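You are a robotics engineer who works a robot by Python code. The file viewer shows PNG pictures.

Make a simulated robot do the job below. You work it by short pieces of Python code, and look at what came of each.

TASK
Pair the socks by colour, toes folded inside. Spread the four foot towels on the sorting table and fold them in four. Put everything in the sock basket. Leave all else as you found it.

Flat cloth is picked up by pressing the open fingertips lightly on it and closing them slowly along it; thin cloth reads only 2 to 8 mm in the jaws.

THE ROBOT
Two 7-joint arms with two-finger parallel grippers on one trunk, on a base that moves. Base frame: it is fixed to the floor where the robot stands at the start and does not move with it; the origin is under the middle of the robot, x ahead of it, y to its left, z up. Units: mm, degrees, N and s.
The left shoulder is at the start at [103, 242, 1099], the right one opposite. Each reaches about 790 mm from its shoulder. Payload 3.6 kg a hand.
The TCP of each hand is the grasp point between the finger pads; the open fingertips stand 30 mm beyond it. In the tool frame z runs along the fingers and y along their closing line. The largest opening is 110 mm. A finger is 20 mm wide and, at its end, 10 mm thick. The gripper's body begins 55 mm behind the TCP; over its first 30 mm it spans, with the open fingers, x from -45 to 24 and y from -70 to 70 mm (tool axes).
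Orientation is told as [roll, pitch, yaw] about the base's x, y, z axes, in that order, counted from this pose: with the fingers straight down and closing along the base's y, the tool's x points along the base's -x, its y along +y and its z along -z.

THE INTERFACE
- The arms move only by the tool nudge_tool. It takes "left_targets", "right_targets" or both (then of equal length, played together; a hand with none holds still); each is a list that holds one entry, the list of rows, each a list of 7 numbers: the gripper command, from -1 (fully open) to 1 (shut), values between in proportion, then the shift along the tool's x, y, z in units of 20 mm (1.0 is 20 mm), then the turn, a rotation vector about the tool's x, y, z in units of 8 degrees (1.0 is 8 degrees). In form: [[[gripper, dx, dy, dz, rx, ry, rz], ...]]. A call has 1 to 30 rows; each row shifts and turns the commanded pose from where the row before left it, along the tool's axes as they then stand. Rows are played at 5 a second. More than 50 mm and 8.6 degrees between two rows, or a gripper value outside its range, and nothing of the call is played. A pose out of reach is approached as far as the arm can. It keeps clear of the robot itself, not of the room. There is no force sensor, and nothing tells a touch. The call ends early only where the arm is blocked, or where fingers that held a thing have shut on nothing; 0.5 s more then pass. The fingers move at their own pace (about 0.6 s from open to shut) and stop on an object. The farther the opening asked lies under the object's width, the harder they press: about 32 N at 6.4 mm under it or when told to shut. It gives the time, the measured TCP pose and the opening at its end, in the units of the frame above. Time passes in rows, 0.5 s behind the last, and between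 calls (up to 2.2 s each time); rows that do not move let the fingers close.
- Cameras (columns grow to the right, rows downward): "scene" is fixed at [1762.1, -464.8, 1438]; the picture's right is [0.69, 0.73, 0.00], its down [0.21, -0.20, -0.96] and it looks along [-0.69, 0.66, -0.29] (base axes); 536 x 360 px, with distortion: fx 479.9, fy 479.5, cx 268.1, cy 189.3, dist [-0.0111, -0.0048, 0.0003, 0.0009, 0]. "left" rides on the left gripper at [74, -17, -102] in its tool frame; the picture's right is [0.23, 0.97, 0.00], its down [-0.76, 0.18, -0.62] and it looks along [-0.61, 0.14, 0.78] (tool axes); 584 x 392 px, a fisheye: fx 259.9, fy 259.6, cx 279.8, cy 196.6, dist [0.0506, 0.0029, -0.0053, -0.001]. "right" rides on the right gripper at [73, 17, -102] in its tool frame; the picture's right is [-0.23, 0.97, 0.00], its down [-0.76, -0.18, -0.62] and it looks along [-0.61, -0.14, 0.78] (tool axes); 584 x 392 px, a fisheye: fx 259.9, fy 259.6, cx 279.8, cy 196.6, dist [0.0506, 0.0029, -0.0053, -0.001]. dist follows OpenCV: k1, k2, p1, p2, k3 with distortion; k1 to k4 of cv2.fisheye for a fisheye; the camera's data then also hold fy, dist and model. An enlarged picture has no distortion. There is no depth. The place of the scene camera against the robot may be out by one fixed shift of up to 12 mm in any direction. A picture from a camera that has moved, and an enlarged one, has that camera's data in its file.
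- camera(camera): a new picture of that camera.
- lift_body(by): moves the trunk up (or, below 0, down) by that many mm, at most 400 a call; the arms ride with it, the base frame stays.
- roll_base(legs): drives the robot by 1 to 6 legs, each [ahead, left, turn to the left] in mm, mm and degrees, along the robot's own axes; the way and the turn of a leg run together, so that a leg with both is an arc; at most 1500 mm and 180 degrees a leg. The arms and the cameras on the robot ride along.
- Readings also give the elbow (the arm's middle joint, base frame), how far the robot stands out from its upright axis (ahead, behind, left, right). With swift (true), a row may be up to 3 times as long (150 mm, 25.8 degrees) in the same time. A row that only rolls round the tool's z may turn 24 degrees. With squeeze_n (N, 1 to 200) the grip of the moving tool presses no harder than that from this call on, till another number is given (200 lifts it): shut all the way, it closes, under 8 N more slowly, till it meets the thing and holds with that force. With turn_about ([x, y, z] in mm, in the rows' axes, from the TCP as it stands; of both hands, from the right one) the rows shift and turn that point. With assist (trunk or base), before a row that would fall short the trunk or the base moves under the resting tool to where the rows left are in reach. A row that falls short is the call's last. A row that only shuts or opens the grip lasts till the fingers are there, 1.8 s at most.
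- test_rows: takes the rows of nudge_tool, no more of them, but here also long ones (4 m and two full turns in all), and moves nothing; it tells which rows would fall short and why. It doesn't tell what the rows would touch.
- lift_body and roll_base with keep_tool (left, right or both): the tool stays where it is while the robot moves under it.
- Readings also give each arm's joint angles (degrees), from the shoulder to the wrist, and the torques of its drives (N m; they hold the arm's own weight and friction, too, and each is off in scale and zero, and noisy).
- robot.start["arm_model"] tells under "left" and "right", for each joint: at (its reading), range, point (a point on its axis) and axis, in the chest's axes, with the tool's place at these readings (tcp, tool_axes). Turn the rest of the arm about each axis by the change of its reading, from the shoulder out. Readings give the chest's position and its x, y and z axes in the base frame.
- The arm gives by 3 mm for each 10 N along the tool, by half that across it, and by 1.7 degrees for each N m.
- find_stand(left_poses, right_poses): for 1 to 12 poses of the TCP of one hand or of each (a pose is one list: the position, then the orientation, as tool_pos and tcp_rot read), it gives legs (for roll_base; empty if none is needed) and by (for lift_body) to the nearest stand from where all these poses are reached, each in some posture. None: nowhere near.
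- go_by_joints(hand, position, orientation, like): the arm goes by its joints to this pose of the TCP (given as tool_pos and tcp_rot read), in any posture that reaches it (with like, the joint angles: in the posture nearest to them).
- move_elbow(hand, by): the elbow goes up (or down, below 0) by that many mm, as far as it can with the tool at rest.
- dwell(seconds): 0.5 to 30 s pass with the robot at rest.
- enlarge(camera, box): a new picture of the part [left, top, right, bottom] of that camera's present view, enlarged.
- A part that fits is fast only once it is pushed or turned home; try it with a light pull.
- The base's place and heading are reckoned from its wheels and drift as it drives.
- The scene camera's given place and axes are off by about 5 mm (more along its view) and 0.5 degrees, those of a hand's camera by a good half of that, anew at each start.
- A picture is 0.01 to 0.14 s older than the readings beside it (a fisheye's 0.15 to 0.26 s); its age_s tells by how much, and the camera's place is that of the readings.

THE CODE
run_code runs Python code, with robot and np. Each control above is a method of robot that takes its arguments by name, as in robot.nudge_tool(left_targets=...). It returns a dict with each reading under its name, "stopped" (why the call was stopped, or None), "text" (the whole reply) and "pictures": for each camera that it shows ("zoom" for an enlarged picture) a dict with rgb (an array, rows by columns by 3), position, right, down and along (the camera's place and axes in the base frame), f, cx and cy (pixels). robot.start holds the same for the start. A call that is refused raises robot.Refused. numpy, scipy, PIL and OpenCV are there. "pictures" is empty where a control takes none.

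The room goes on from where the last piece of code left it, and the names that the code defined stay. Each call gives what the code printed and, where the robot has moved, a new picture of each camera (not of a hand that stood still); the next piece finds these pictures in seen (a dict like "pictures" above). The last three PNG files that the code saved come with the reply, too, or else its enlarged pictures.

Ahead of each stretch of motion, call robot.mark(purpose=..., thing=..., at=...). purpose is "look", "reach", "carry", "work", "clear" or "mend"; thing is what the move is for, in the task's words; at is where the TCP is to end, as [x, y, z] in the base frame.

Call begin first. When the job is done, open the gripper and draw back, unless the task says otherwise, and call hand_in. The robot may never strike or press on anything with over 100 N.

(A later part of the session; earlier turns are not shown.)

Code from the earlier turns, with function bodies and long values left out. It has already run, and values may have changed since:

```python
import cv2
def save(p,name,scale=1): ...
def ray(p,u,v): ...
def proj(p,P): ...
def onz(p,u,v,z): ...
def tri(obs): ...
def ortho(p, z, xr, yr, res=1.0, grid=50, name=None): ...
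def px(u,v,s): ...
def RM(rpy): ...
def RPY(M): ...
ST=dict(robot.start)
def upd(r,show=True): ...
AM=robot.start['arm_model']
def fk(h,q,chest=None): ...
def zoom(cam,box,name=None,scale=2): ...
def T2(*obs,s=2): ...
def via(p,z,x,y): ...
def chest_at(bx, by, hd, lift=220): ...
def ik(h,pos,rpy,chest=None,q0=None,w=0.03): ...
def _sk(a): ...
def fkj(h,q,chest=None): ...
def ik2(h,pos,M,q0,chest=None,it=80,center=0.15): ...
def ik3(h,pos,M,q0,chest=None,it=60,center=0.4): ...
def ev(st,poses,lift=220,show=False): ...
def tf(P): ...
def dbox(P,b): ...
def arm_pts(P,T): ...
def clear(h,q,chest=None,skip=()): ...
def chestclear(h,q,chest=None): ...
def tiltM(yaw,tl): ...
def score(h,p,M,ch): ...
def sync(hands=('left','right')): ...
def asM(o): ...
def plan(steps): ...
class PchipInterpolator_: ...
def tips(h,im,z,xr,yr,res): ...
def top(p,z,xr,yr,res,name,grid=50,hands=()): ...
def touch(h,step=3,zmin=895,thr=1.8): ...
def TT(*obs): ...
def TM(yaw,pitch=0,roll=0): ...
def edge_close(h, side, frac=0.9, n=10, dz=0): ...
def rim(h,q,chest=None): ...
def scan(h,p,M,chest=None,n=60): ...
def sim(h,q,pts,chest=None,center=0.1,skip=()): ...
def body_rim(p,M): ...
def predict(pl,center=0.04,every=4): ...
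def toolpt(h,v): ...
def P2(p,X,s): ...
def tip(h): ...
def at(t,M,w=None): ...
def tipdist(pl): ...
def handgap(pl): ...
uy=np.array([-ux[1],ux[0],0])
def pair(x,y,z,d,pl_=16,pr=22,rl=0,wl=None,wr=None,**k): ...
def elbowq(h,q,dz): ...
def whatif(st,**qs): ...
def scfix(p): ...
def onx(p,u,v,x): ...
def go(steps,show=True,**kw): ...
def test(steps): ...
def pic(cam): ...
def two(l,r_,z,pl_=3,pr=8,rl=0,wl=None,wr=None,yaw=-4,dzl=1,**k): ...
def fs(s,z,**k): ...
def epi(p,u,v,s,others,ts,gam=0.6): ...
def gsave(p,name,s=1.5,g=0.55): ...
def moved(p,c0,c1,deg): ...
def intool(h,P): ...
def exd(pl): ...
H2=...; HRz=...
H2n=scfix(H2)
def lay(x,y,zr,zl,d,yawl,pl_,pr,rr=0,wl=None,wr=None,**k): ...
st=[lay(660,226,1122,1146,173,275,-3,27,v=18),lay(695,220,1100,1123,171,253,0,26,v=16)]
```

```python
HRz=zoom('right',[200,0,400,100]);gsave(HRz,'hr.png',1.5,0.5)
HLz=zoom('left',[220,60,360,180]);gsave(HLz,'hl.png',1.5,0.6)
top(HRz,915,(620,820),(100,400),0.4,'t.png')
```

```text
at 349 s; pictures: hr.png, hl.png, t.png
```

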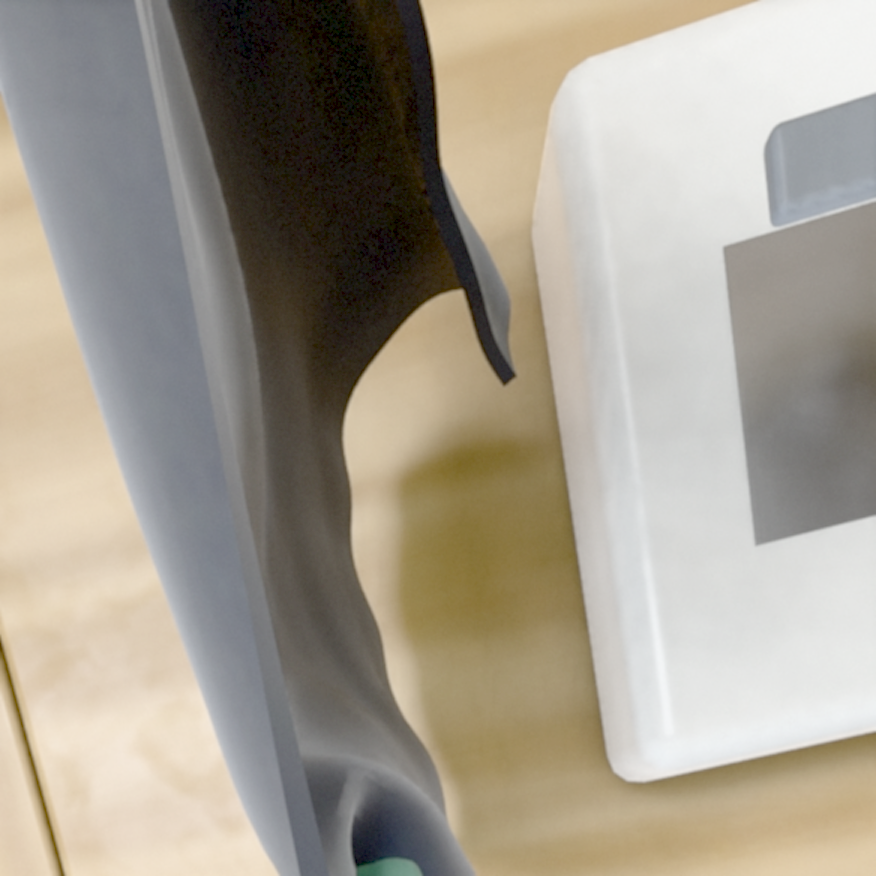

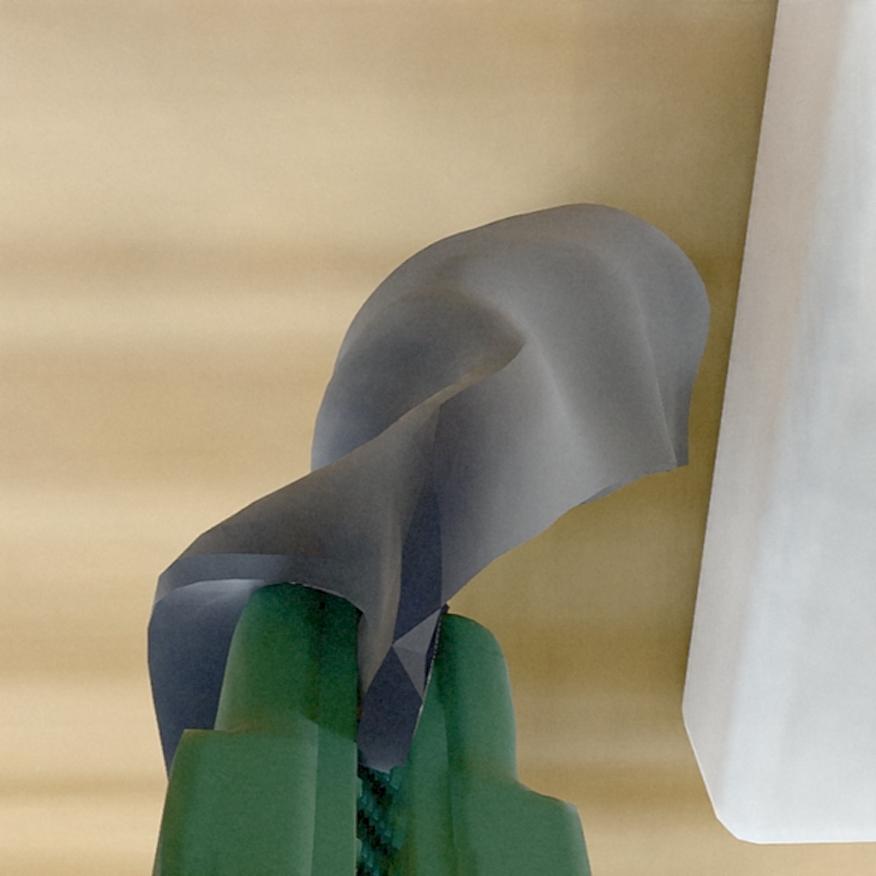

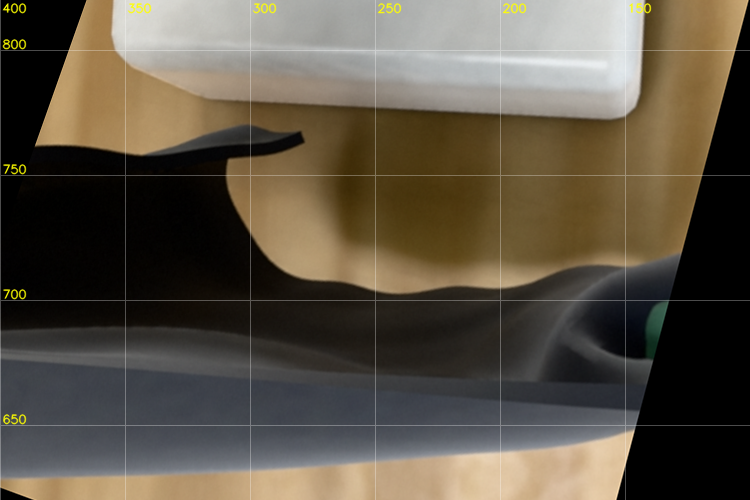

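```python
st1=[lay(688,221,1088,1111,177,316,0,26,va=7)]
st2=[lay(678,221,1070,1093,177,316,0,26,v=12),lay(638,223,1030,1051,178,312,0,25,v=18),lay(565,226,960,975,179,292,0,24,v=18),lay(495,229,898,905,180,272,0,22,v=18),lay(465,231,886,890,181,262,0,22,v=12)]
whatif(st1+st2,left=ST['left_joint angles'])
if test(st1):
    go(st1)
    HRz=zoom('right',[200,0,400,100]);gsave(HRz,'hr.png',1.5,0.5)
    HLz=zoom('left',[200,40,380,200]);gsave(HLz,'hl.png',1.5,0.6)
    test(st2)
```

```text
left rows 31 clear (53, 'head', 3) chest 82 margin 0 err 21.8 end q [ 105   -4 -147  106  -94   37  172] elb [ 519.  465. 1357.]
right rows 31 clear (76, 'table', 31) chest 111 margin 25 err 0.0 end q [  59   50  -98  119 -137   60  -33] elb [ 355. -194. 1191.]
left rows 10 clear (52, 'head', 4) chest 99 margin 5 err 0.0 end q [ 122   -1 -142   70  -57   72  161] elb [ 494.  482. 1451.]
right rows 10 clear (103, 'head', 0) chest 195 margin 57 err 0.0 end q [  87   36  -86   81 -101   85  -72] elb [ 445. -136. 1291.]
every row is in reach
t 351.5 left [692.5, 310.2, 1142.5] [0.3, -0.1, -43.8] w 2.8 off [-0.6  0.8  1.5] q [118, 5, -130, 71, -74, 79, 166] elb [ 505.  510. 1430.] clear [61, 'head']
t 351.5 right [683.2, 121.7, 1114.9] [-0.2, 26.1, -93.4] w 3.2 off [ 1.1  2.2 -0.1] q [87, 35, -86, 81, -100, 85, -72] elb [ 446. -135. 1290.] clear [105, 'head']
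left rows 21 clear (54, 'shelf', 16) chest 81 margin 0 err 22.0 end q [ 105   -4 -147  107  -94   37  172] elb [ 519.  465. 1357.]
right rows 21 clear (76, 'table', 21) chest 111 margin 24 err 0.0 end q [  60   50  -98  120 -137   60  -33] elb [ 355. -194. 1191.]
every row is in reach
at 353 s; pictures: scene, right, left, hr.png, hl.png
```

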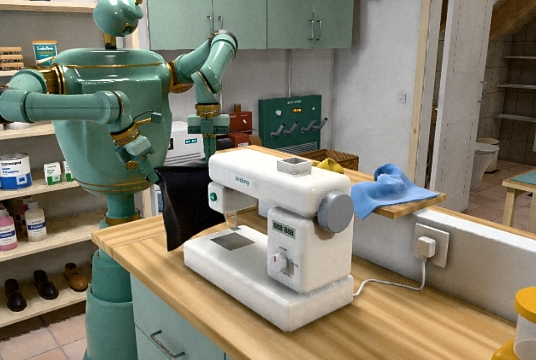

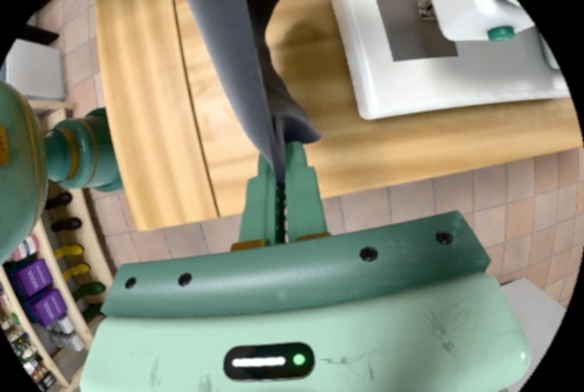

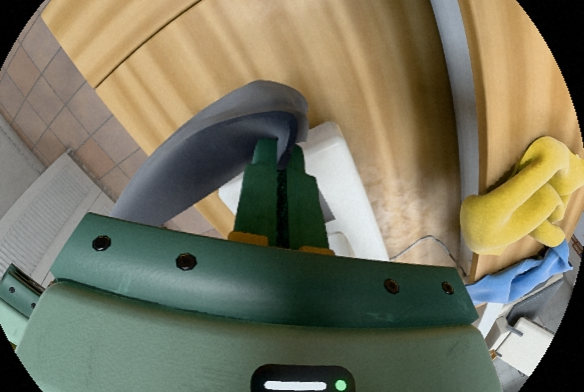

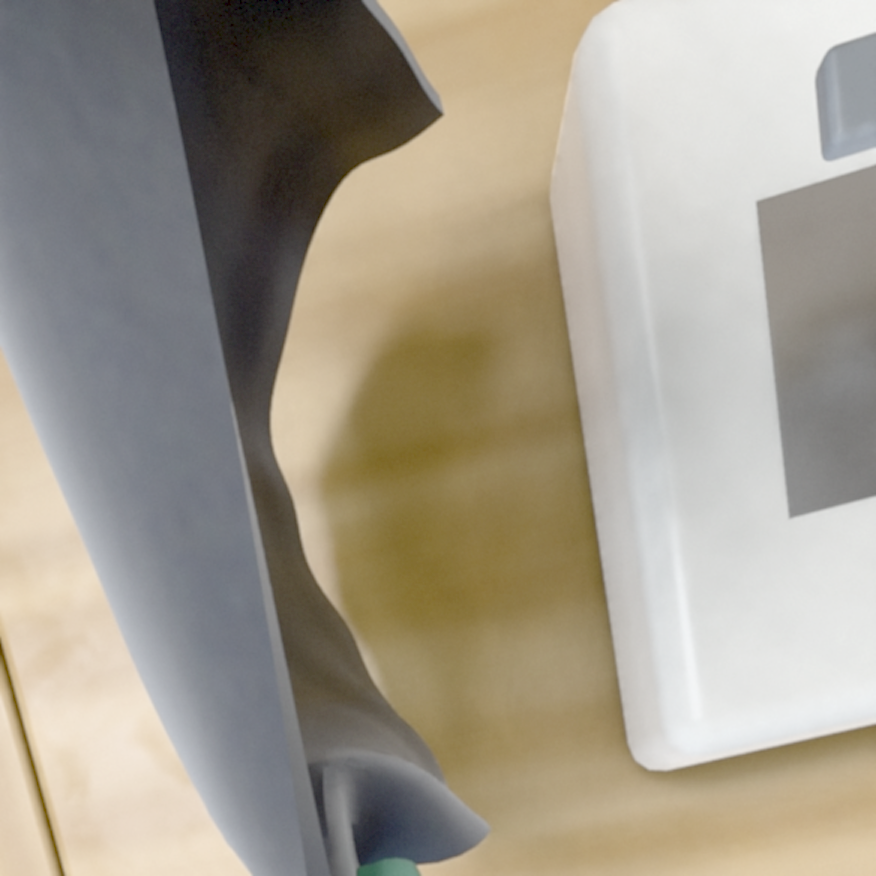

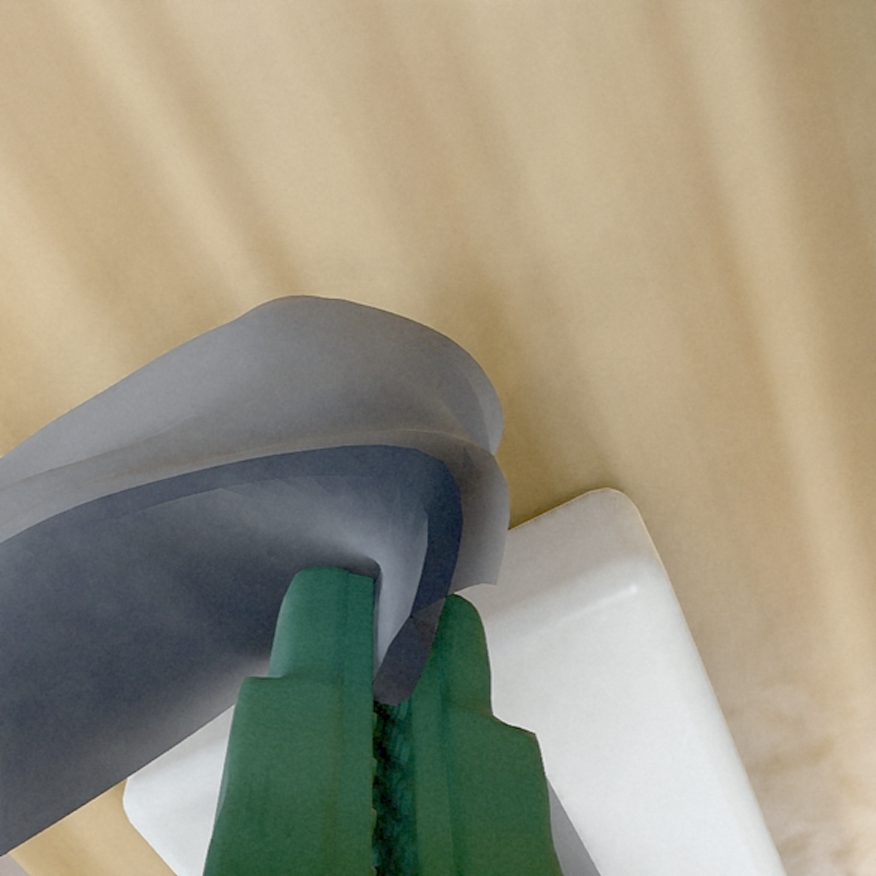

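```python
st2=[lay(678,221,1070,1093,177,314,0,26,v=12),lay(638,223,1030,1051,178,306,0,25,v=18),lay(560,226,958,972,179,284,0,24,v=18)]
if test(st2):
    go(st2)
    HRz=zoom('right',[200,0,460,200]);gsave(HRz,'hr.png',1.5,0.5)
    HLz=zoom('left',[200,40,460,240]);gsave(HLz,'hl.png',1.5,0.6)
    st3=[lay(495,229,900,908,180,266,0,22,v=18),lay(462,231,886,890,181,256,0,22,v=12)]
    test(st3)
```

```text
left rows 13 clear (57, 'head', 1) chest 100 margin 0 err 0.2 end q [ 118   -2 -147  101  -71   38  172] elb [ 504.  475. 1426.]
right rows 13 clear (107, 'head', 0) chest 191 margin 35 err 0.0 end q [  71   47  -92  109 -116   67  -49] elb [ 389. -184. 1228.]
every row is in reach
t 357.5 left [565.3, 316.8, 1002.4] [0.2, 0.0, -75.7] w 2.8 off [0.1 1.4 0.4] q [118, -2, -147, 102, -73, 39, 173] elb [ 504.  477. 1426.] clear [60, 'shelf']
t 357.5 right [553.6, 127.0, 986.3] [-0.1, 24.2, -93.5] w 3.2 off [-0.5  2.5  0.9] q [72, 47, -93, 109, -116, 66, -48] elb [ 391. -183. 1231.] clear [147, 'table']
left rows 10 clear (53, 'shelf', 3) chest 75 margin 0 err 16.9 end q [ 105   -4 -147  108  -99   37  172] elb [ 519.  464. 1357.]
right rows 10 clear (76, 'table', 10) chest 109 margin 24 err 0.0 end q [  60   50  -99  120 -137   60  -31] elb [ 356. -194. 1194.]
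left hand would fall short: row 3, 5 (row 3: joint 3, 7 at its end (1 is at the shoulder); short by 20.0 mm and 3.0 degrees; another posture of the arm reaches the last pose; with assist the robot looks for a place from which the rows are in reach)
at 357 s; pictures: scene, right, left, hr.png, hl.png
```

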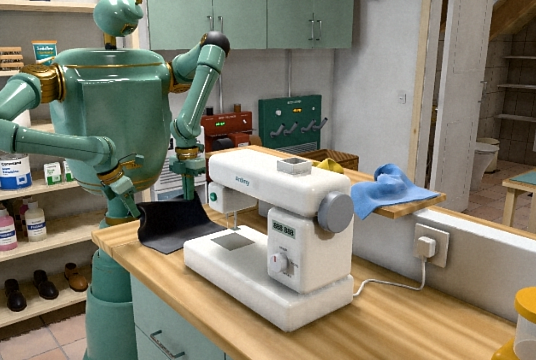

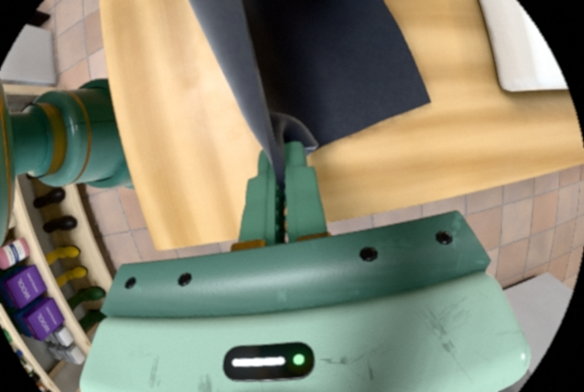

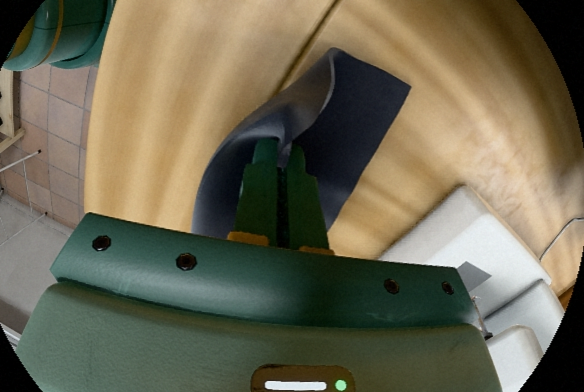

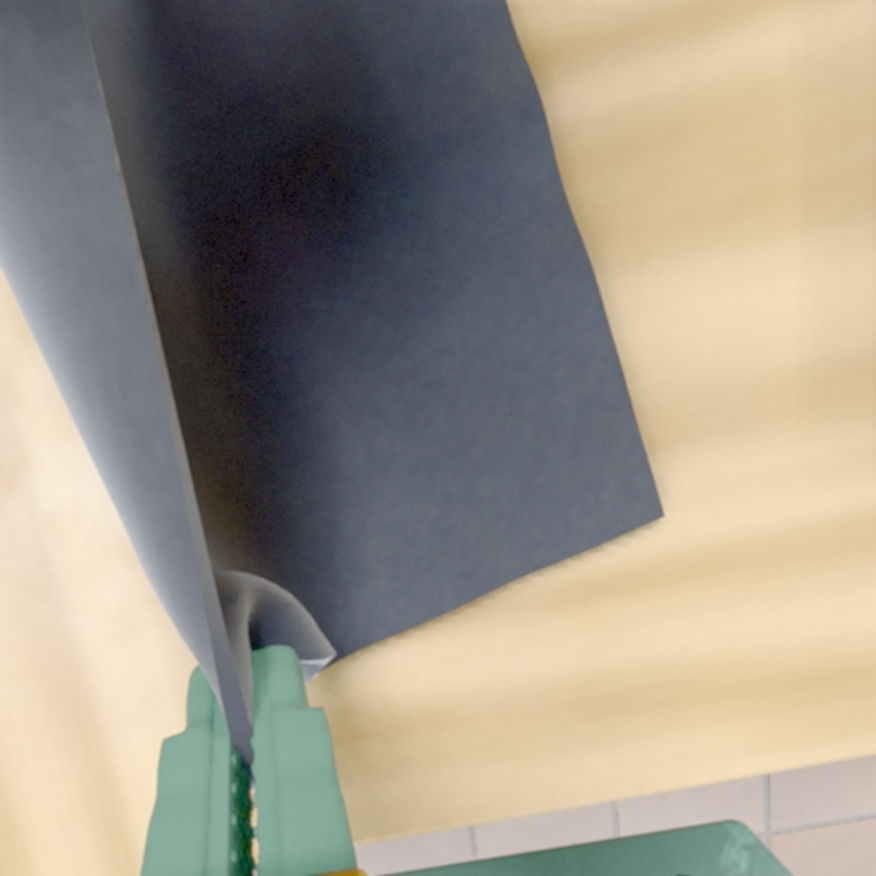

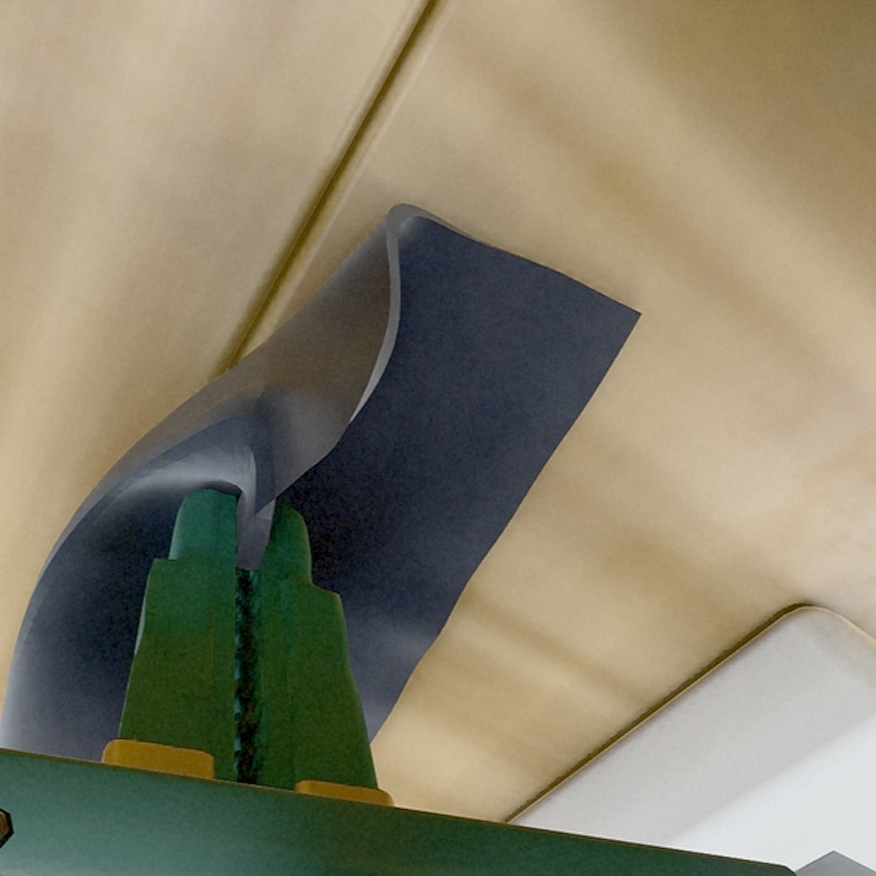

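```python
print('far corners',onz(HRz,*px(663-13,516-10,1.5),880).round(),onz(HLz,*px(640,314,1.5),880).round())
st3=[lay(495,229,902,910,180,268,0,22,v=18),lay(455,231,886,890,181,258,0,22,v=12)]
for dz in (-50,-80,-110):
    q=elbowq('left',ST['left_joint angles'],dz);print(dz,np.round(q))
    whatif(st3,left=list(q))
```

```text
far corners [688. 154. 880.] [660. 394. 880.]
-50 [ 118.   -2. -147.  102.  -72.   38.  172.]
left rows 9 clear (53, 'shelf', 3) chest 72 margin 0 err 21.5 end q [ 105   -4 -147  108  -97   37  172] elb [ 518.  462. 1357.]
right rows 9 clear (76, 'table', 9) chest 103 margin 23 err 0.0 end q [  60   51 -100  121 -138   60  -30] elb [ 354. -196. 1193.]
-80 [ 118.   -2. -147.  102.  -72.   38.  172.]
left rows 9 clear (53, 'shelf', 3) chest 72 margin 0 err 21.5 end q [ 105   -4 -147  108  -97   37  172] elb [ 518.  462. 1357.]
right rows 9 clear (76, 'table', 9) chest 103 margin 23 err 0.0 end q [  60   51 -100  121 -138   60  -30] elb [ 354. -196. 1193.]
-110 [ 118.   -2. -147.  102.  -72.   38.  172.]
left rows 9 clear (53, 'shelf', 3) chest 72 margin 0 err 21.5 end q [ 105   -4 -147  108  -97   37  172] elb [ 518.  462. 1357.]
right rows 9 clear (76, 'table', 9) chest 103 margin 23 err 0.0 end q [  60   51 -100  121 -138   60  -30] elb [ 354. -196. 1193.]
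at 357 s; pictures: none, as the robot has not moved
```

```python
def nullscan(h,p,M,q0,chest=None,n=14,step=6):
    old=AM[h]['range'];AM[h]['range']=[[a-60,b+60] for a,b in old]
    try:
        q=ik3(h,p,M,q0,chest,center=0)[0];out=[];prev=None
        for i in range(n):
            P,T,A=fkj(h,q,chest);out.append((q.round().astype(int).tolist(),P[3].round().astype(int).tolist(),round(clear(h,q,chest)[0])))
            for _ in range(step):
                P,T,A=fkj(h,q,chest);J=np.vstack([np.cross(A,P[7]-P[:7]).T,A.T*200]);v=np.linalg.svd(J)[2][-1]
                if prev is None: v=v*np.sign(v[2])
                elif v@prev<0: v=-v
                prev=v;q=ik3(h,p,M,q+v*3,chest,it=4,center=0)[0]
    finally: AM[h]['range']=old
    for o in out: print('  ',o)
for x,y,z,yw in [(565,316,972,284),(500,319,910,262),(460,321,890,250)]:
    M=TM(yw,0,0);print(x,yw);nullscan('left',at([x,y,z],M)[0],M,ST['left_joint angles'],n=8)
```

```text
565 284
   ([118, -2, -147, 101, -73, 39, 172], [504, 478, 1424], 60)
   ([113, 4, -140, 101, -85, 48, 175], [514, 506, 1404], 60)
   ([108, 10, -132, 101, -96, 57, 175], [520, 533, 1378], 60)
   ([102, 14, -124, 101, -106, 67, 173], [523, 556, 1348], 60)
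   ([95, 18, -116, 101, -115, 77, 169], [522, 574, 1315], 60)
   ([88, 21, -107, 101, -124, 86, 165], [517, 587, 1282], 60)
   ([81, 22, -98, 101, -133, 96, 160], [510, 594, 1250], 60)
   ([74, 23, -90, 101, -142, 105, 154], [500, 597, 1219], 60)
500 262
   ([114, -12, -154, 109, -88, 23, 182], [500, 425, 1399], 52)
   ([110, -5, -148, 109, -98, 34, 181], [514, 461, 1382], 52)
   ([105, 2, -141, 109, -107, 45, 177], [523, 497, 1358], 52)
   ([99, 9, -134, 109, -114, 55, 172], [526, 528, 1329], 52)
   ([93, 14, -126, 109, -122, 66, 167], [524, 554, 1297], 52)
   ([86, 18, -118, 109, -129, 76, 161], [517, 575, 1264], 52)
   ([78, 21, -110, 109, -137, 85, 154], [506, 590, 1231], 52)
   ([71, 23, -101, 109, -145, 94, 147], [492, 600, 1199], 41)
460 250
   ([113, -19, -157, 113, -110, 18, 200], [489, 391, 1389], 59)
   ([109, -11, -152, 113, -112, 29, 190], [507, 429, 1374], 59)
   ([104, -3, -146, 113, -116, 40, 182], [520, 468, 1352], 59)
   ([99, 4, -139, 113, -121, 51, 175], [526, 503, 1325], 59)
   ([93, 10, -132, 113, -127, 61, 168], [525, 535, 1294], 59)
   ([86, 15, -124, 113, -133, 71, 160], [519, 561, 1262], 59)
   ([79, 19, -116, 113, -140, 81, 153], [507, 581, 1229], 51)
   ([71, 22, -108, 113, -147, 90, 145], [492, 596, 1196], 32)
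at 357 s; pictures: none, as the robot has not moved
```

```python
st=[lay(548,226,948,961,179,270,0,24,v=18,n=2)]
if test(st):
    go(st)
    upd(robot.move_elbow(hand='left',by=-100))
    st3=[lay(495,229,902,910,180,266,0,22,v=18),lay(455,231,886,890,181,258,0,22,v=12)]
    if test(st3) and ST['left_elbow'][2]<1345:
        go(st3)
        HRz=zoom('right',[200,0,460,200]);gsave(HRz,'hr.png',1.5,0.5)
        HLz=zoom('left',[200,40,460,240]);gsave(HLz,'hl.png',1.5,0.6)
```

```text
left rows 2 clear (55, 'shelf', 2) chest 103 margin 0 err 0.0 end q [ 116   -2 -146  103  -77   38  163] elb [ 507.  476. 1417.]
right rows 2 clear (136, 'table', 2) chest 180 margin 33 err 0.0 end q [  70   48  -94  111 -118   65  -47] elb [ 385. -186. 1226.]
every row is in reach
t 358.5 left [553.3, 315.8, 992.0] [0.5, -0.2, -89.9] w 2.8 off [0.1 0.4 1. ] q [117, -3, -147, 104, -77, 37, 164] elb [ 505.  474. 1421.] clear [55, 'shelf']
t 358.5 right [541.3, 127.5, 976.2] [-0.1, 24.2, -93.4] w 3.2 off [-0.8  3.   0.8] q [70, 48, -94, 111, -118, 64, -46] elb [ 386. -186. 1226.] clear [137, 'table']
t 359.8 stopped: None
  left [552.9, 315.4, 992.0] [0.4, -0.1, -90.0] w 2.8 elb [522.2, 570.0, 1319.0] q [96, 17, -119, 104, -115, 73, 160]
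  right [541.5, 127.5, 975.9] [-0.1, 24.2, -93.4] w 3.2 elb [386.0, -185.1, 1226.0] q [70, 48, -94, 111, -118, 64, -46]
left rows 9 clear (52, 'shelf', 2) chest 56 margin 3 err 0.0 end q [  86   15 -124  113 -134   72  168] elb [ 518.  562. 1260.]
right rows 9 clear (76, 'table', 9) chest 103 margin 23 err 0.0 end q [  60   51 -100  121 -138   60  -30] elb [ 354. -197. 1193.]
every row is in reach
t 361.9 left [460.2, 321.5, 921.1] [0.5, -0.1, -101.7] w 2.8 off [-0.   0.2  1.1] q [81, 18, -119, 114, -139, 78, 164] elb [ 511.  577. 1238.] clear [56, 'shelf']
t 361.9 right [449.2, 133.1, 916.0] [-0.2, 22.2, -93.3] w 3.2 off [0.1 3.7 2.2] q [60, 50, -99, 122, -138, 60, -30] elb [ 355. -195. 1192.] clear [78, 'table']
at 362 s; pictures: scene, right, left, hr.png, hl.png
```

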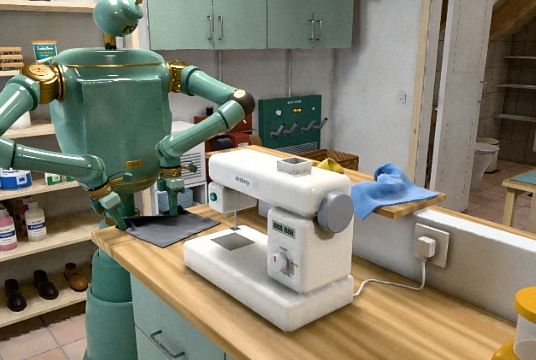

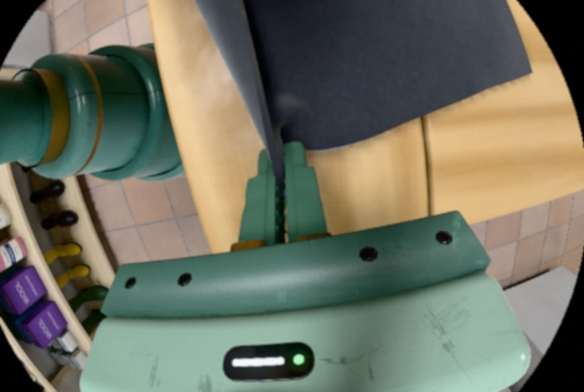

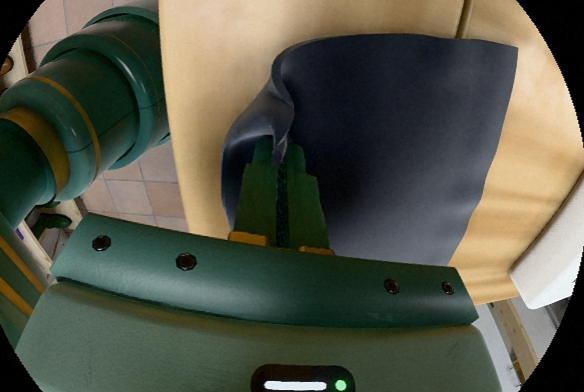

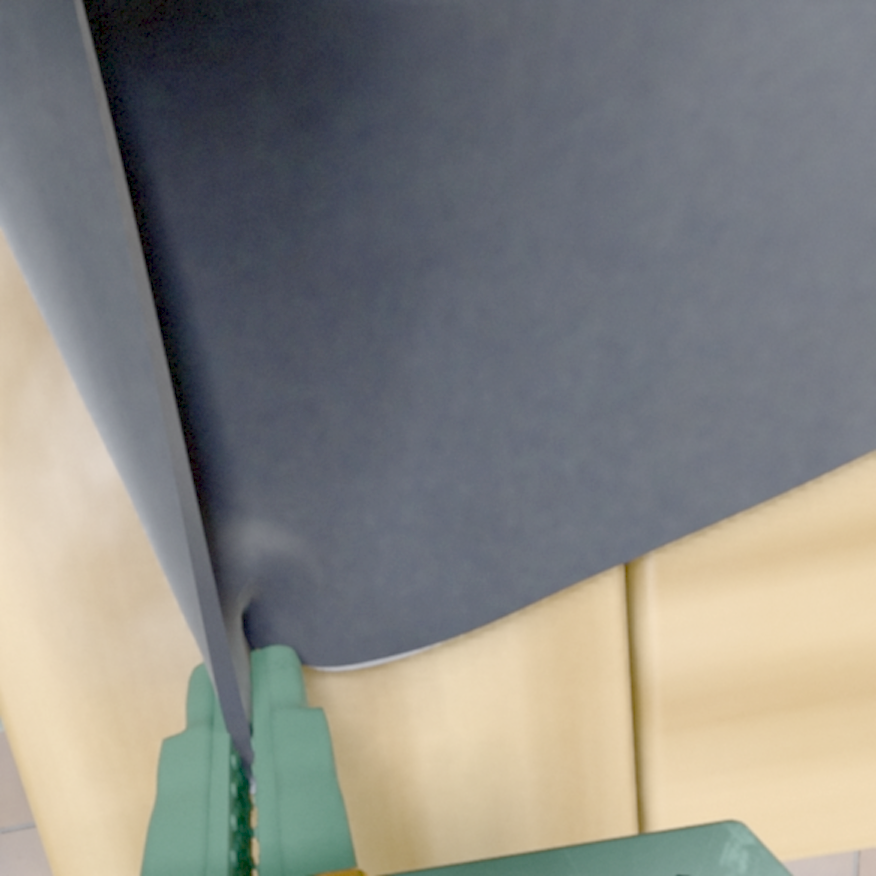

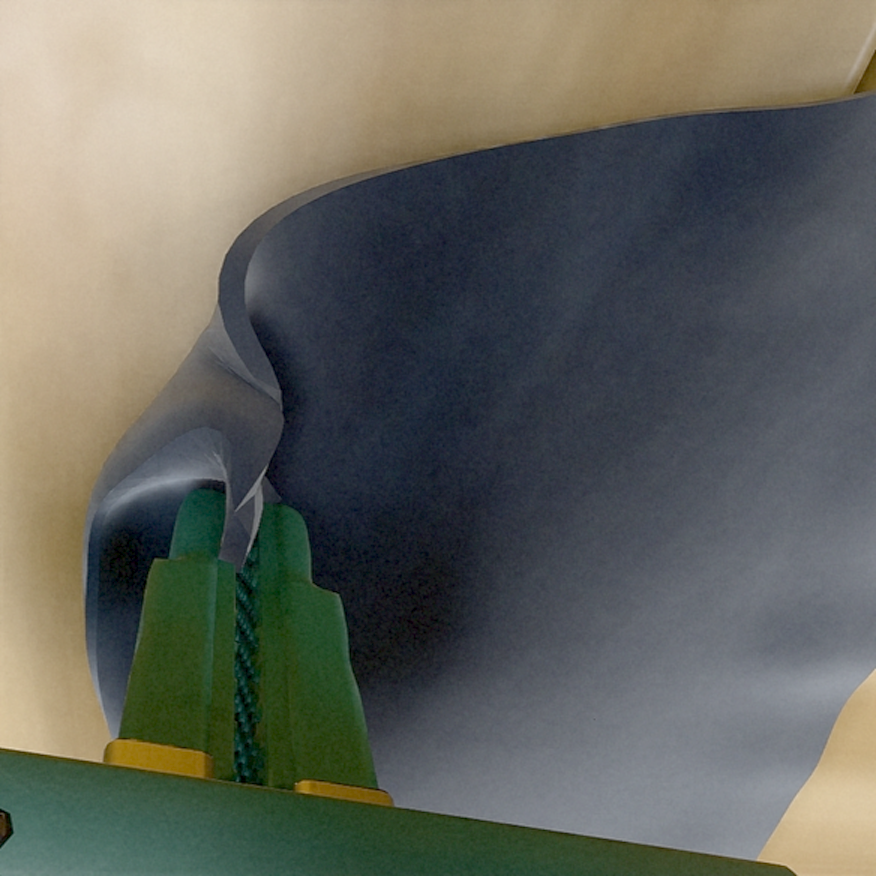

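```python
L=pic('left');R=pic('right')
a1=top(L,881,(370,720),(60,440),0.6,'tl.png',hands=('left',));a2=top(R,881,(370,720),(60,440),0.6,'tr.png',hands=('right',))
save(np.hstack([a1,a2]),'t.png')
H2=zoom('scene',[110,185,230,260]);gsave(H2,'h2.png',2,0.6)
```

```text
at 362 s; pictures: tr.png, t.png, h2.png
```

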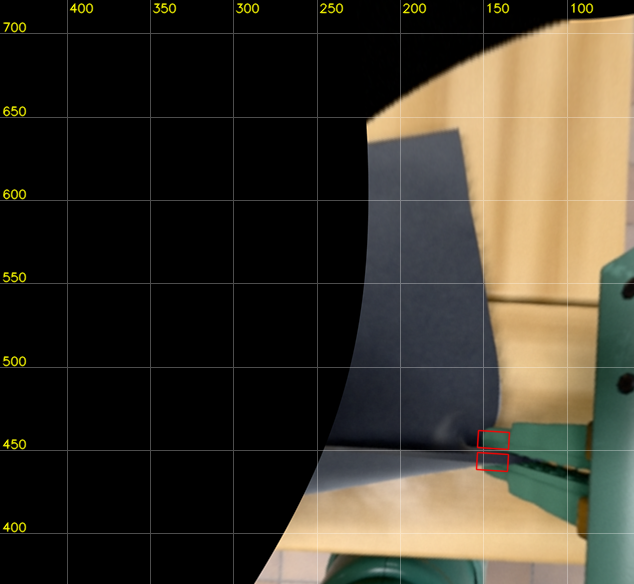

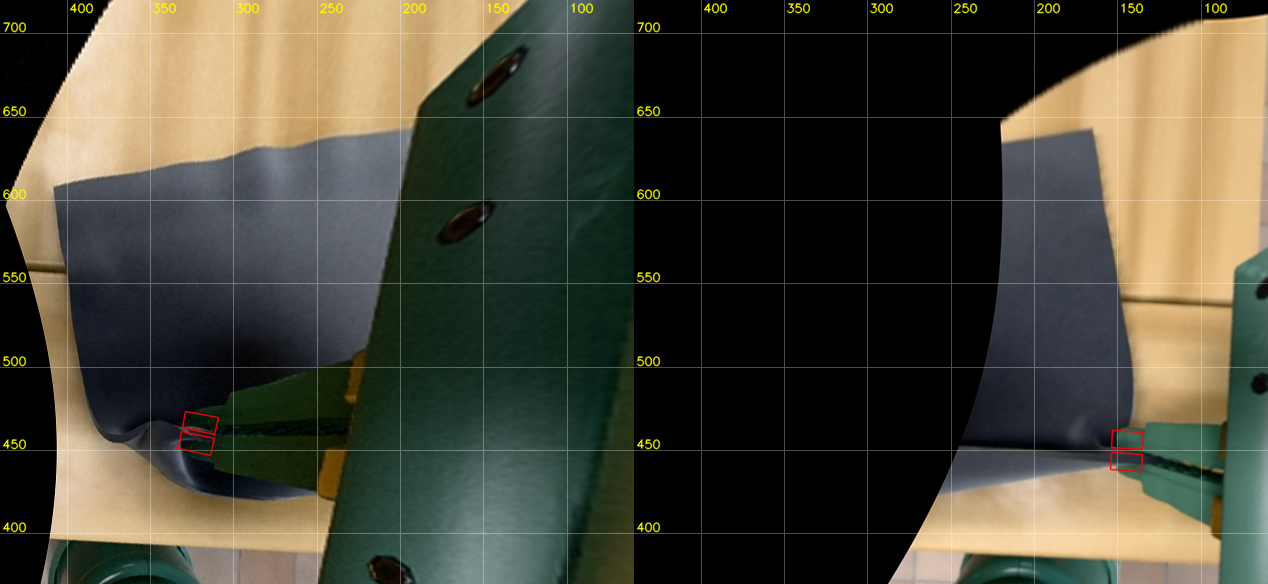

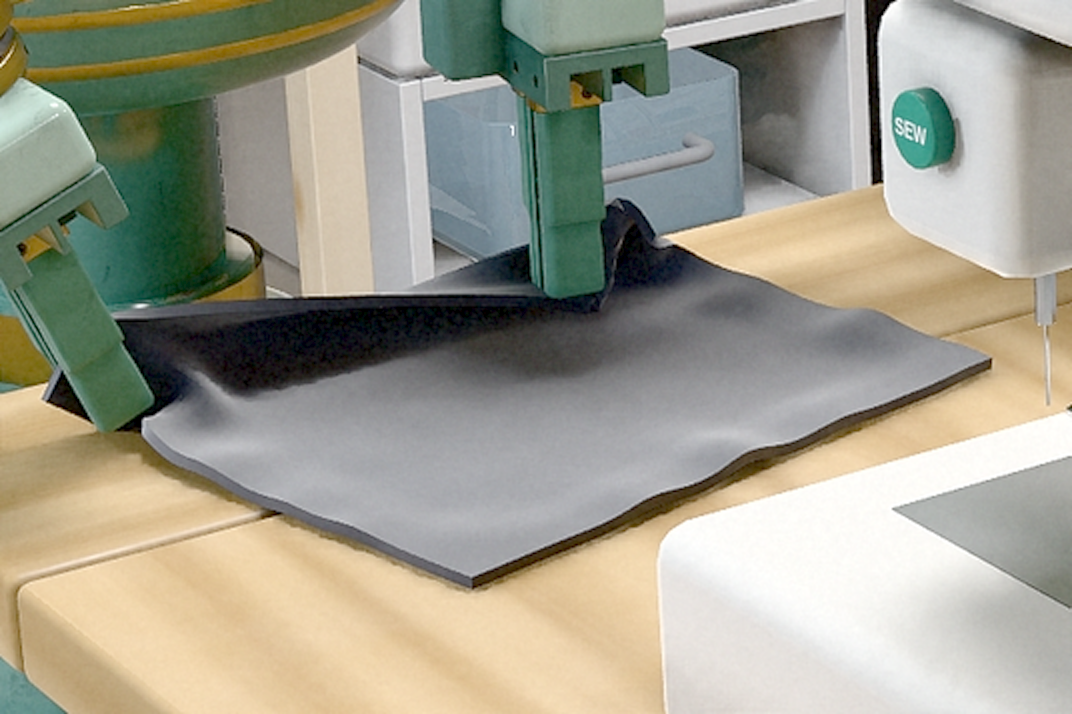

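```python
tl=tip('left');tr=tip('right')
st=[dict(L=at(tl+[-10,8,0],TM(256,0,0),50),R=at(tr+[-14,0,2],TM(-93.3,22,0),40),n=4),
    dict(L=at(tl+[-18,26,22],TM(250,2,0),50),R=at(tr+[-12,-5,35],TM(-93,22,0),40),n=3),
    dict(L=at(tl+[0,22,85],TM(228,3,0),46),R=at(tr+[10,-5,90],TM(-92,20,0),40),v=24),
    dict(L=at([545,365,1020],TM(100,3,0),40),R=at([560,160,1015],TM(-86,14,0),40),v=24,va=8.2)]
if test(st):
    robot.mark(purpose='clear',thing='grey foot towel',at=[545,365,1050])
    go(st)
    L=zoom('left',[380,150,584,392]);R=zoom('right',[480,120,584,380])
    L=pic('left');R=pic('right')
    Lw=zoom('left',[0,0,584,20]);Rw=zoom('right',[0,0,584,20])
    a1=top(Lw,881,(330,720),(60,460),0.65,'tl.png',hands=('left',));a2=top(Rw,881,(330,720),(60,460),0.65,'tr.png',hands=('right',))
    save(np.hstack([a1,a2]),'t.png')
    H2=zoom('scene',[110,185,230,260]);gsave(H2,'h2.png',2,0.6)
```

```text
left rows 26 clear (34, 'shelf', 7) chest 41 margin 9 err 0.0 end q [ 113   25 -129  116 -102   62  -10] elb [ 500.  614. 1400.]
right rows 26 clear (76, 'table', 0) chest 89 margin 13 err 0.0 end q [  83   38  -94  109 -118   83  -51] elb [ 434. -148. 1271.]
every row is in reach
t 367.7 left [544.4, 368.4, 1050.6] [-0.4, 3.0, 99.7] w 40.7 off [-0.3  1.9  0.6] q [114, 24, -130, 117, -102, 60, -9] elb [ 499.  613. 1405.] clear [69, 'shelf']
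t 367.7 right [561.2, 154.2, 1045.6] [0.0, 14.1, -85.9] w 40.2 off [0.7 1.4 1.5] q [83, 38, -94, 109, -119, 84, -51] elb [ 434. -148. 1269.] clear [169, 'head']
at 368 s; pictures: scene, right, left, tr.png, t.png, h2.png
```

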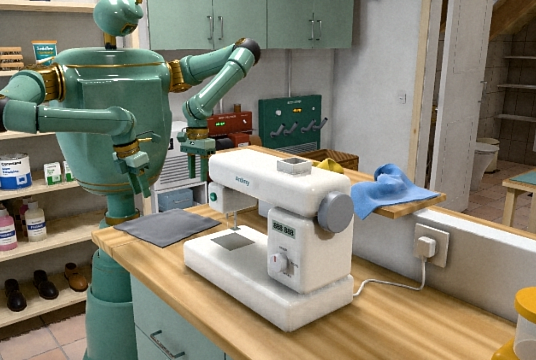

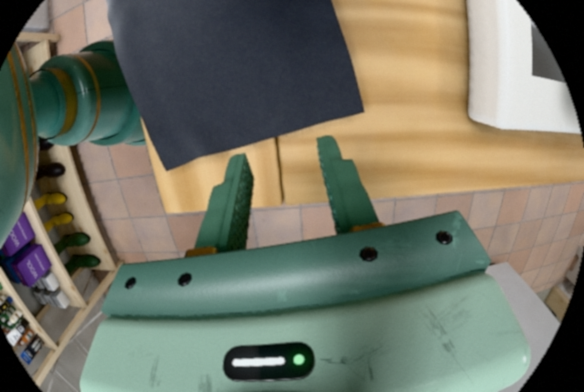

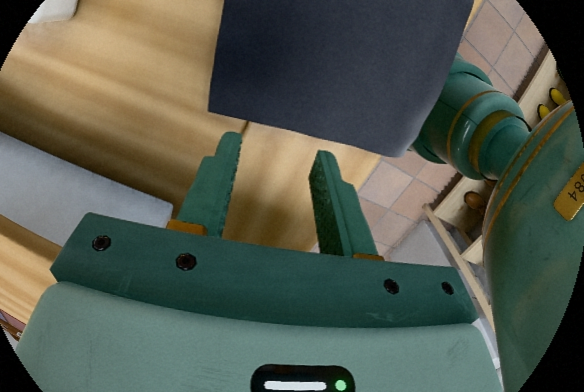

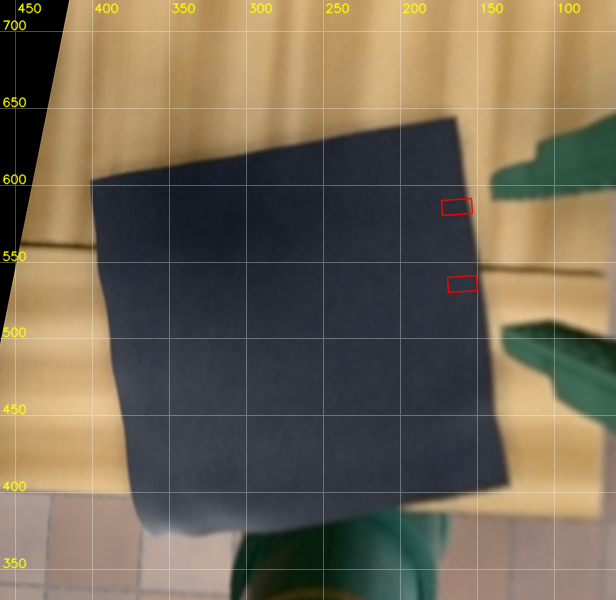

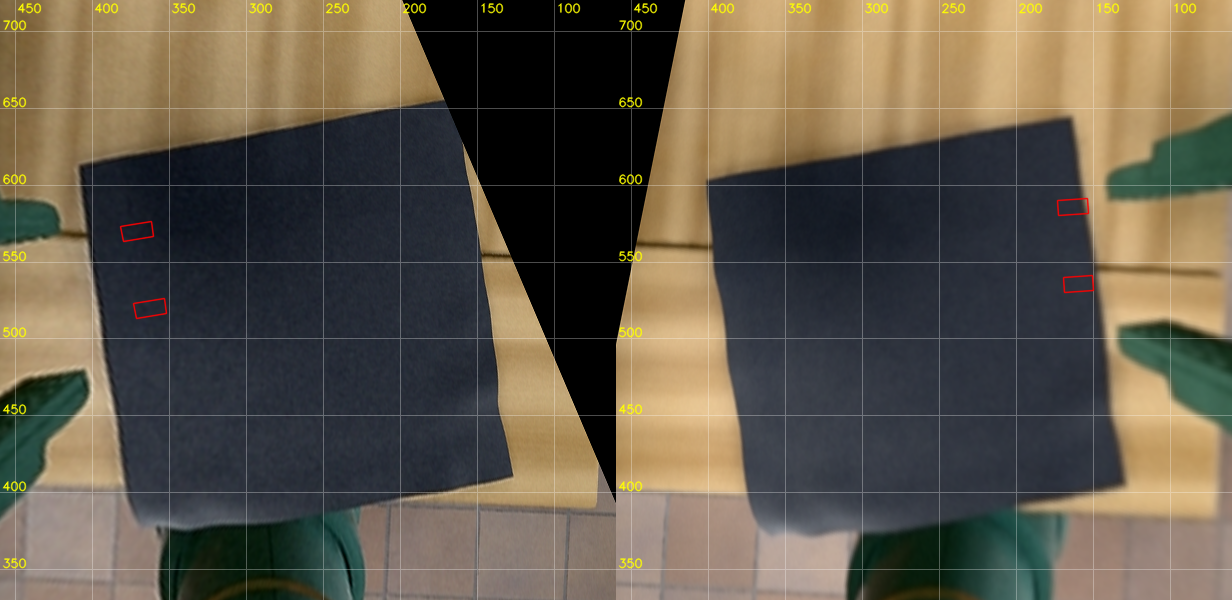

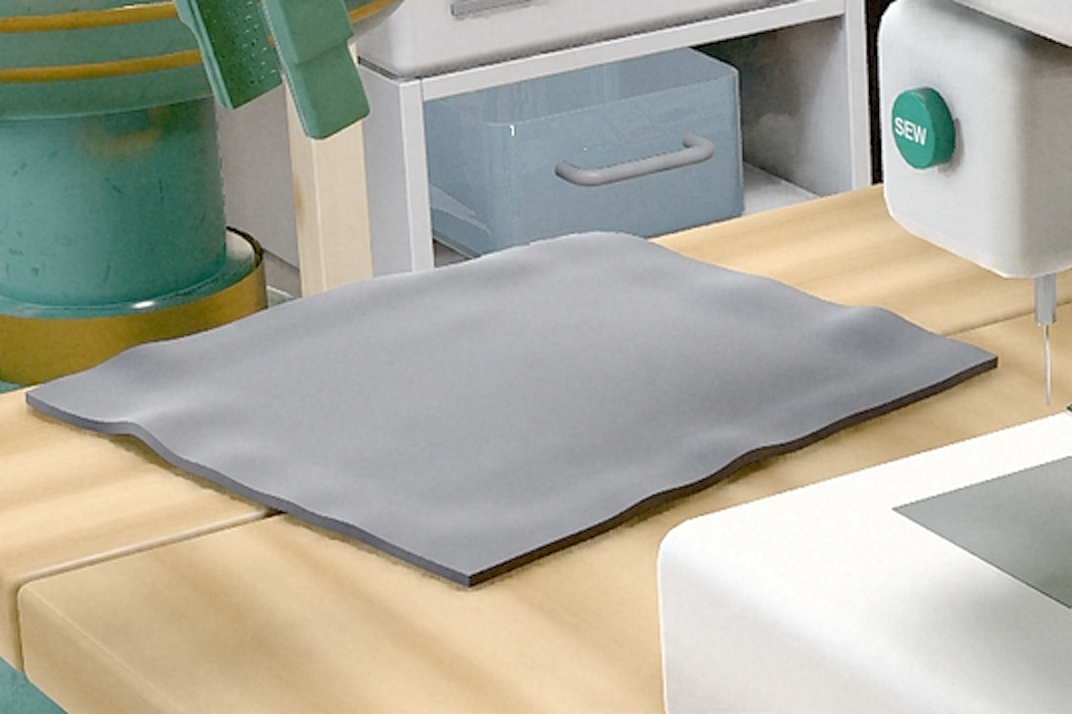

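```python
def rot2(v,deg):
    c,s=np.cos(np.radians(deg)),np.sin(np.radians(deg));return np.array([c*v[0]-s*v[1],s*v[0]+c*v[1]])
ang=9.5;ex=rot2([1,0],ang);ey=rot2([0,1],ang)
pl0=np.array([613,408.])-ex*33-ey*25;pr0=np.array([645,164.])-ex*33+ey*25;c0=(pl0+pr0)/2
def slid(s):
    c=c0+np.array([62,-32])*s;k=1+0.008*s
    return c+rot2(pl0-c0,-12*s)*k,c+rot2(pr0-c0,-12*s)*k
print(pl0,pr0,slid(1))
st=[two(pl0,pr0,915,wl=40,wr=40,yaw=ang,v=30),two(pl0,pr0,878.7,yaw=ang,v=14)]
st2=[two(*slid(0.5),878.7,yaw=ang-6,v=12),two(*slid(1),878.7,yaw=ang-12,v=12)]
l1,r1=slid(1)
st3=[two(l1+[18,4],r1+[18,-4],950,yaw=-3,v=26)]
if test(st+st2+st3):
    robot.mark(purpose='reach',thing='grey foot towel',at=[*c0.round().tolist(),909])
    go(st)
```

```text
[584.5787653  377.89628897] [608.326385   183.21056905] (array([667.14595017, 347.01929292]), array([649.75920013, 150.08756509]))
left rows 18 clear (32, 'shelf', 7) chest 141 margin 14 err 0.0 end q [  95   14 -124   72  -92   66  -56] elb [ 524.  556. 1313.]
right rows 18 clear (69, 'mach', 15) chest 162 margin 35 err 0.0 end q [  80   24  -97   76 -118   82  -62] elb [ 467.  -80. 1245.]
every row is in reach
t 369.9 left [585.4, 381.6, 912.6] [-0.3, 3.0, 99.3] w 39.8 off [1.1 2.2 2.9] q [90, 23, -128, 96, -113, 56, -16] elb [ 513.  604. 1285.] clear [31, 'shelf']
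t 369.9 right [608.9, 181.3, 911.3] [-0.2, 8.2, -80.6] w 40.2 off [-0.1  2.2  2.9] q [73, 21, -101, 81, -122, 74, -61] elb [ 461.  -65. 1209.] clear [81, 'table']
at 370 s; pictures: scene, right, left
```

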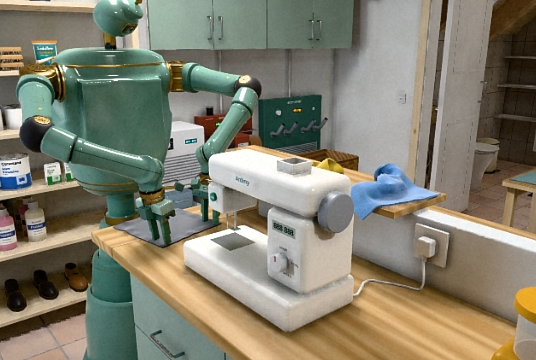

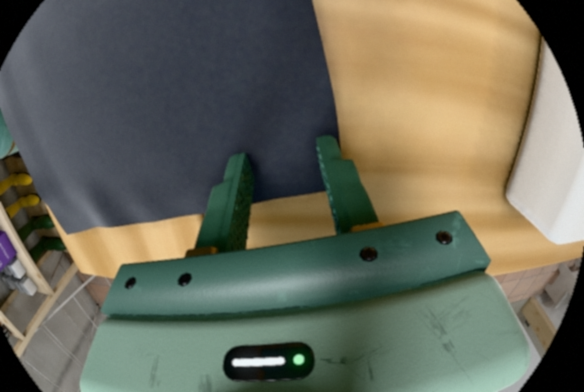

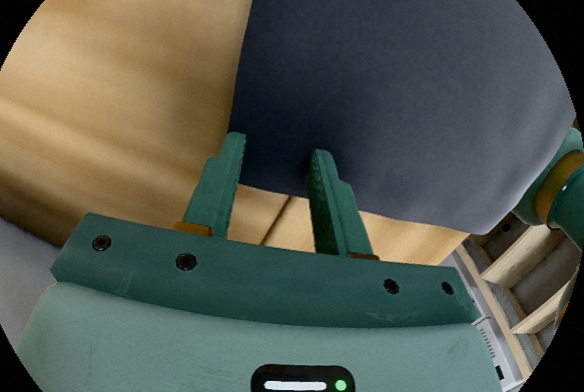

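```python
robot.mark(purpose='work',thing='grey foot towel',at=[658,248,909])
go(st2+[two(l1,r1,886,yaw=-2.5,n=2)]+st3)
Lw=zoom('left',[0,0,584,20]);Rw=zoom('right',[0,0,584,20])
L=pic('left');R=pic('right')
def both(z,xr=(370,760),yr=(60,460),res=0.65,name='t.png'):
    global L,R,Lw,Rw
    L=pic('left');R=pic('right');Lw=zoom('left',[380,150,584,392]);Rw=zoom('right',[480,120,584,380])
    out=[]
    for h,p,pw in (('left',L,zoom('left',[0,0,584,20])),('right',R,zoom('right',[0,0,584,20]))):
        a=top(p,z,xr,yr,res,'tmp.png',hands=(h,));b=top(pw,z,xr,yr,res,'tmp.png',hands=(h,))
        m=(ortho(p,z,xr,yr,res,0).sum(-1)<12);m=cv2.dilate(m.astype(np.uint8),np.ones((15,15)))>0
        a[m]=b[m];out.append(a)
    save(np.hstack(out),name)
both(881)
H2=zoom('scene',[110,185,230,260]);gsave(H2,'h2.png',2,0.6)
```

```text
t 372.9 left [685.3, 353.9, 982.8] [-0.3, 2.8, 87.0] w 39.8 off [0.1 1.3 1.8] q [95, 15, -122, 73, -95, 68, -55] elb [ 523.  561. 1310.] clear [51, 'head']
t 372.9 right [667.5, 143.9, 980.6] [-0.2, 8.0, -93.2] w 40.2 off [-0.   2.   0.9] q [80, 24, -98, 76, -116, 81, -61] elb [ 468.  -79. 1249.] clear [79, 'head']
at 373 s; pictures: scene, right, left, tmp.png, t.png, h2.png
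```

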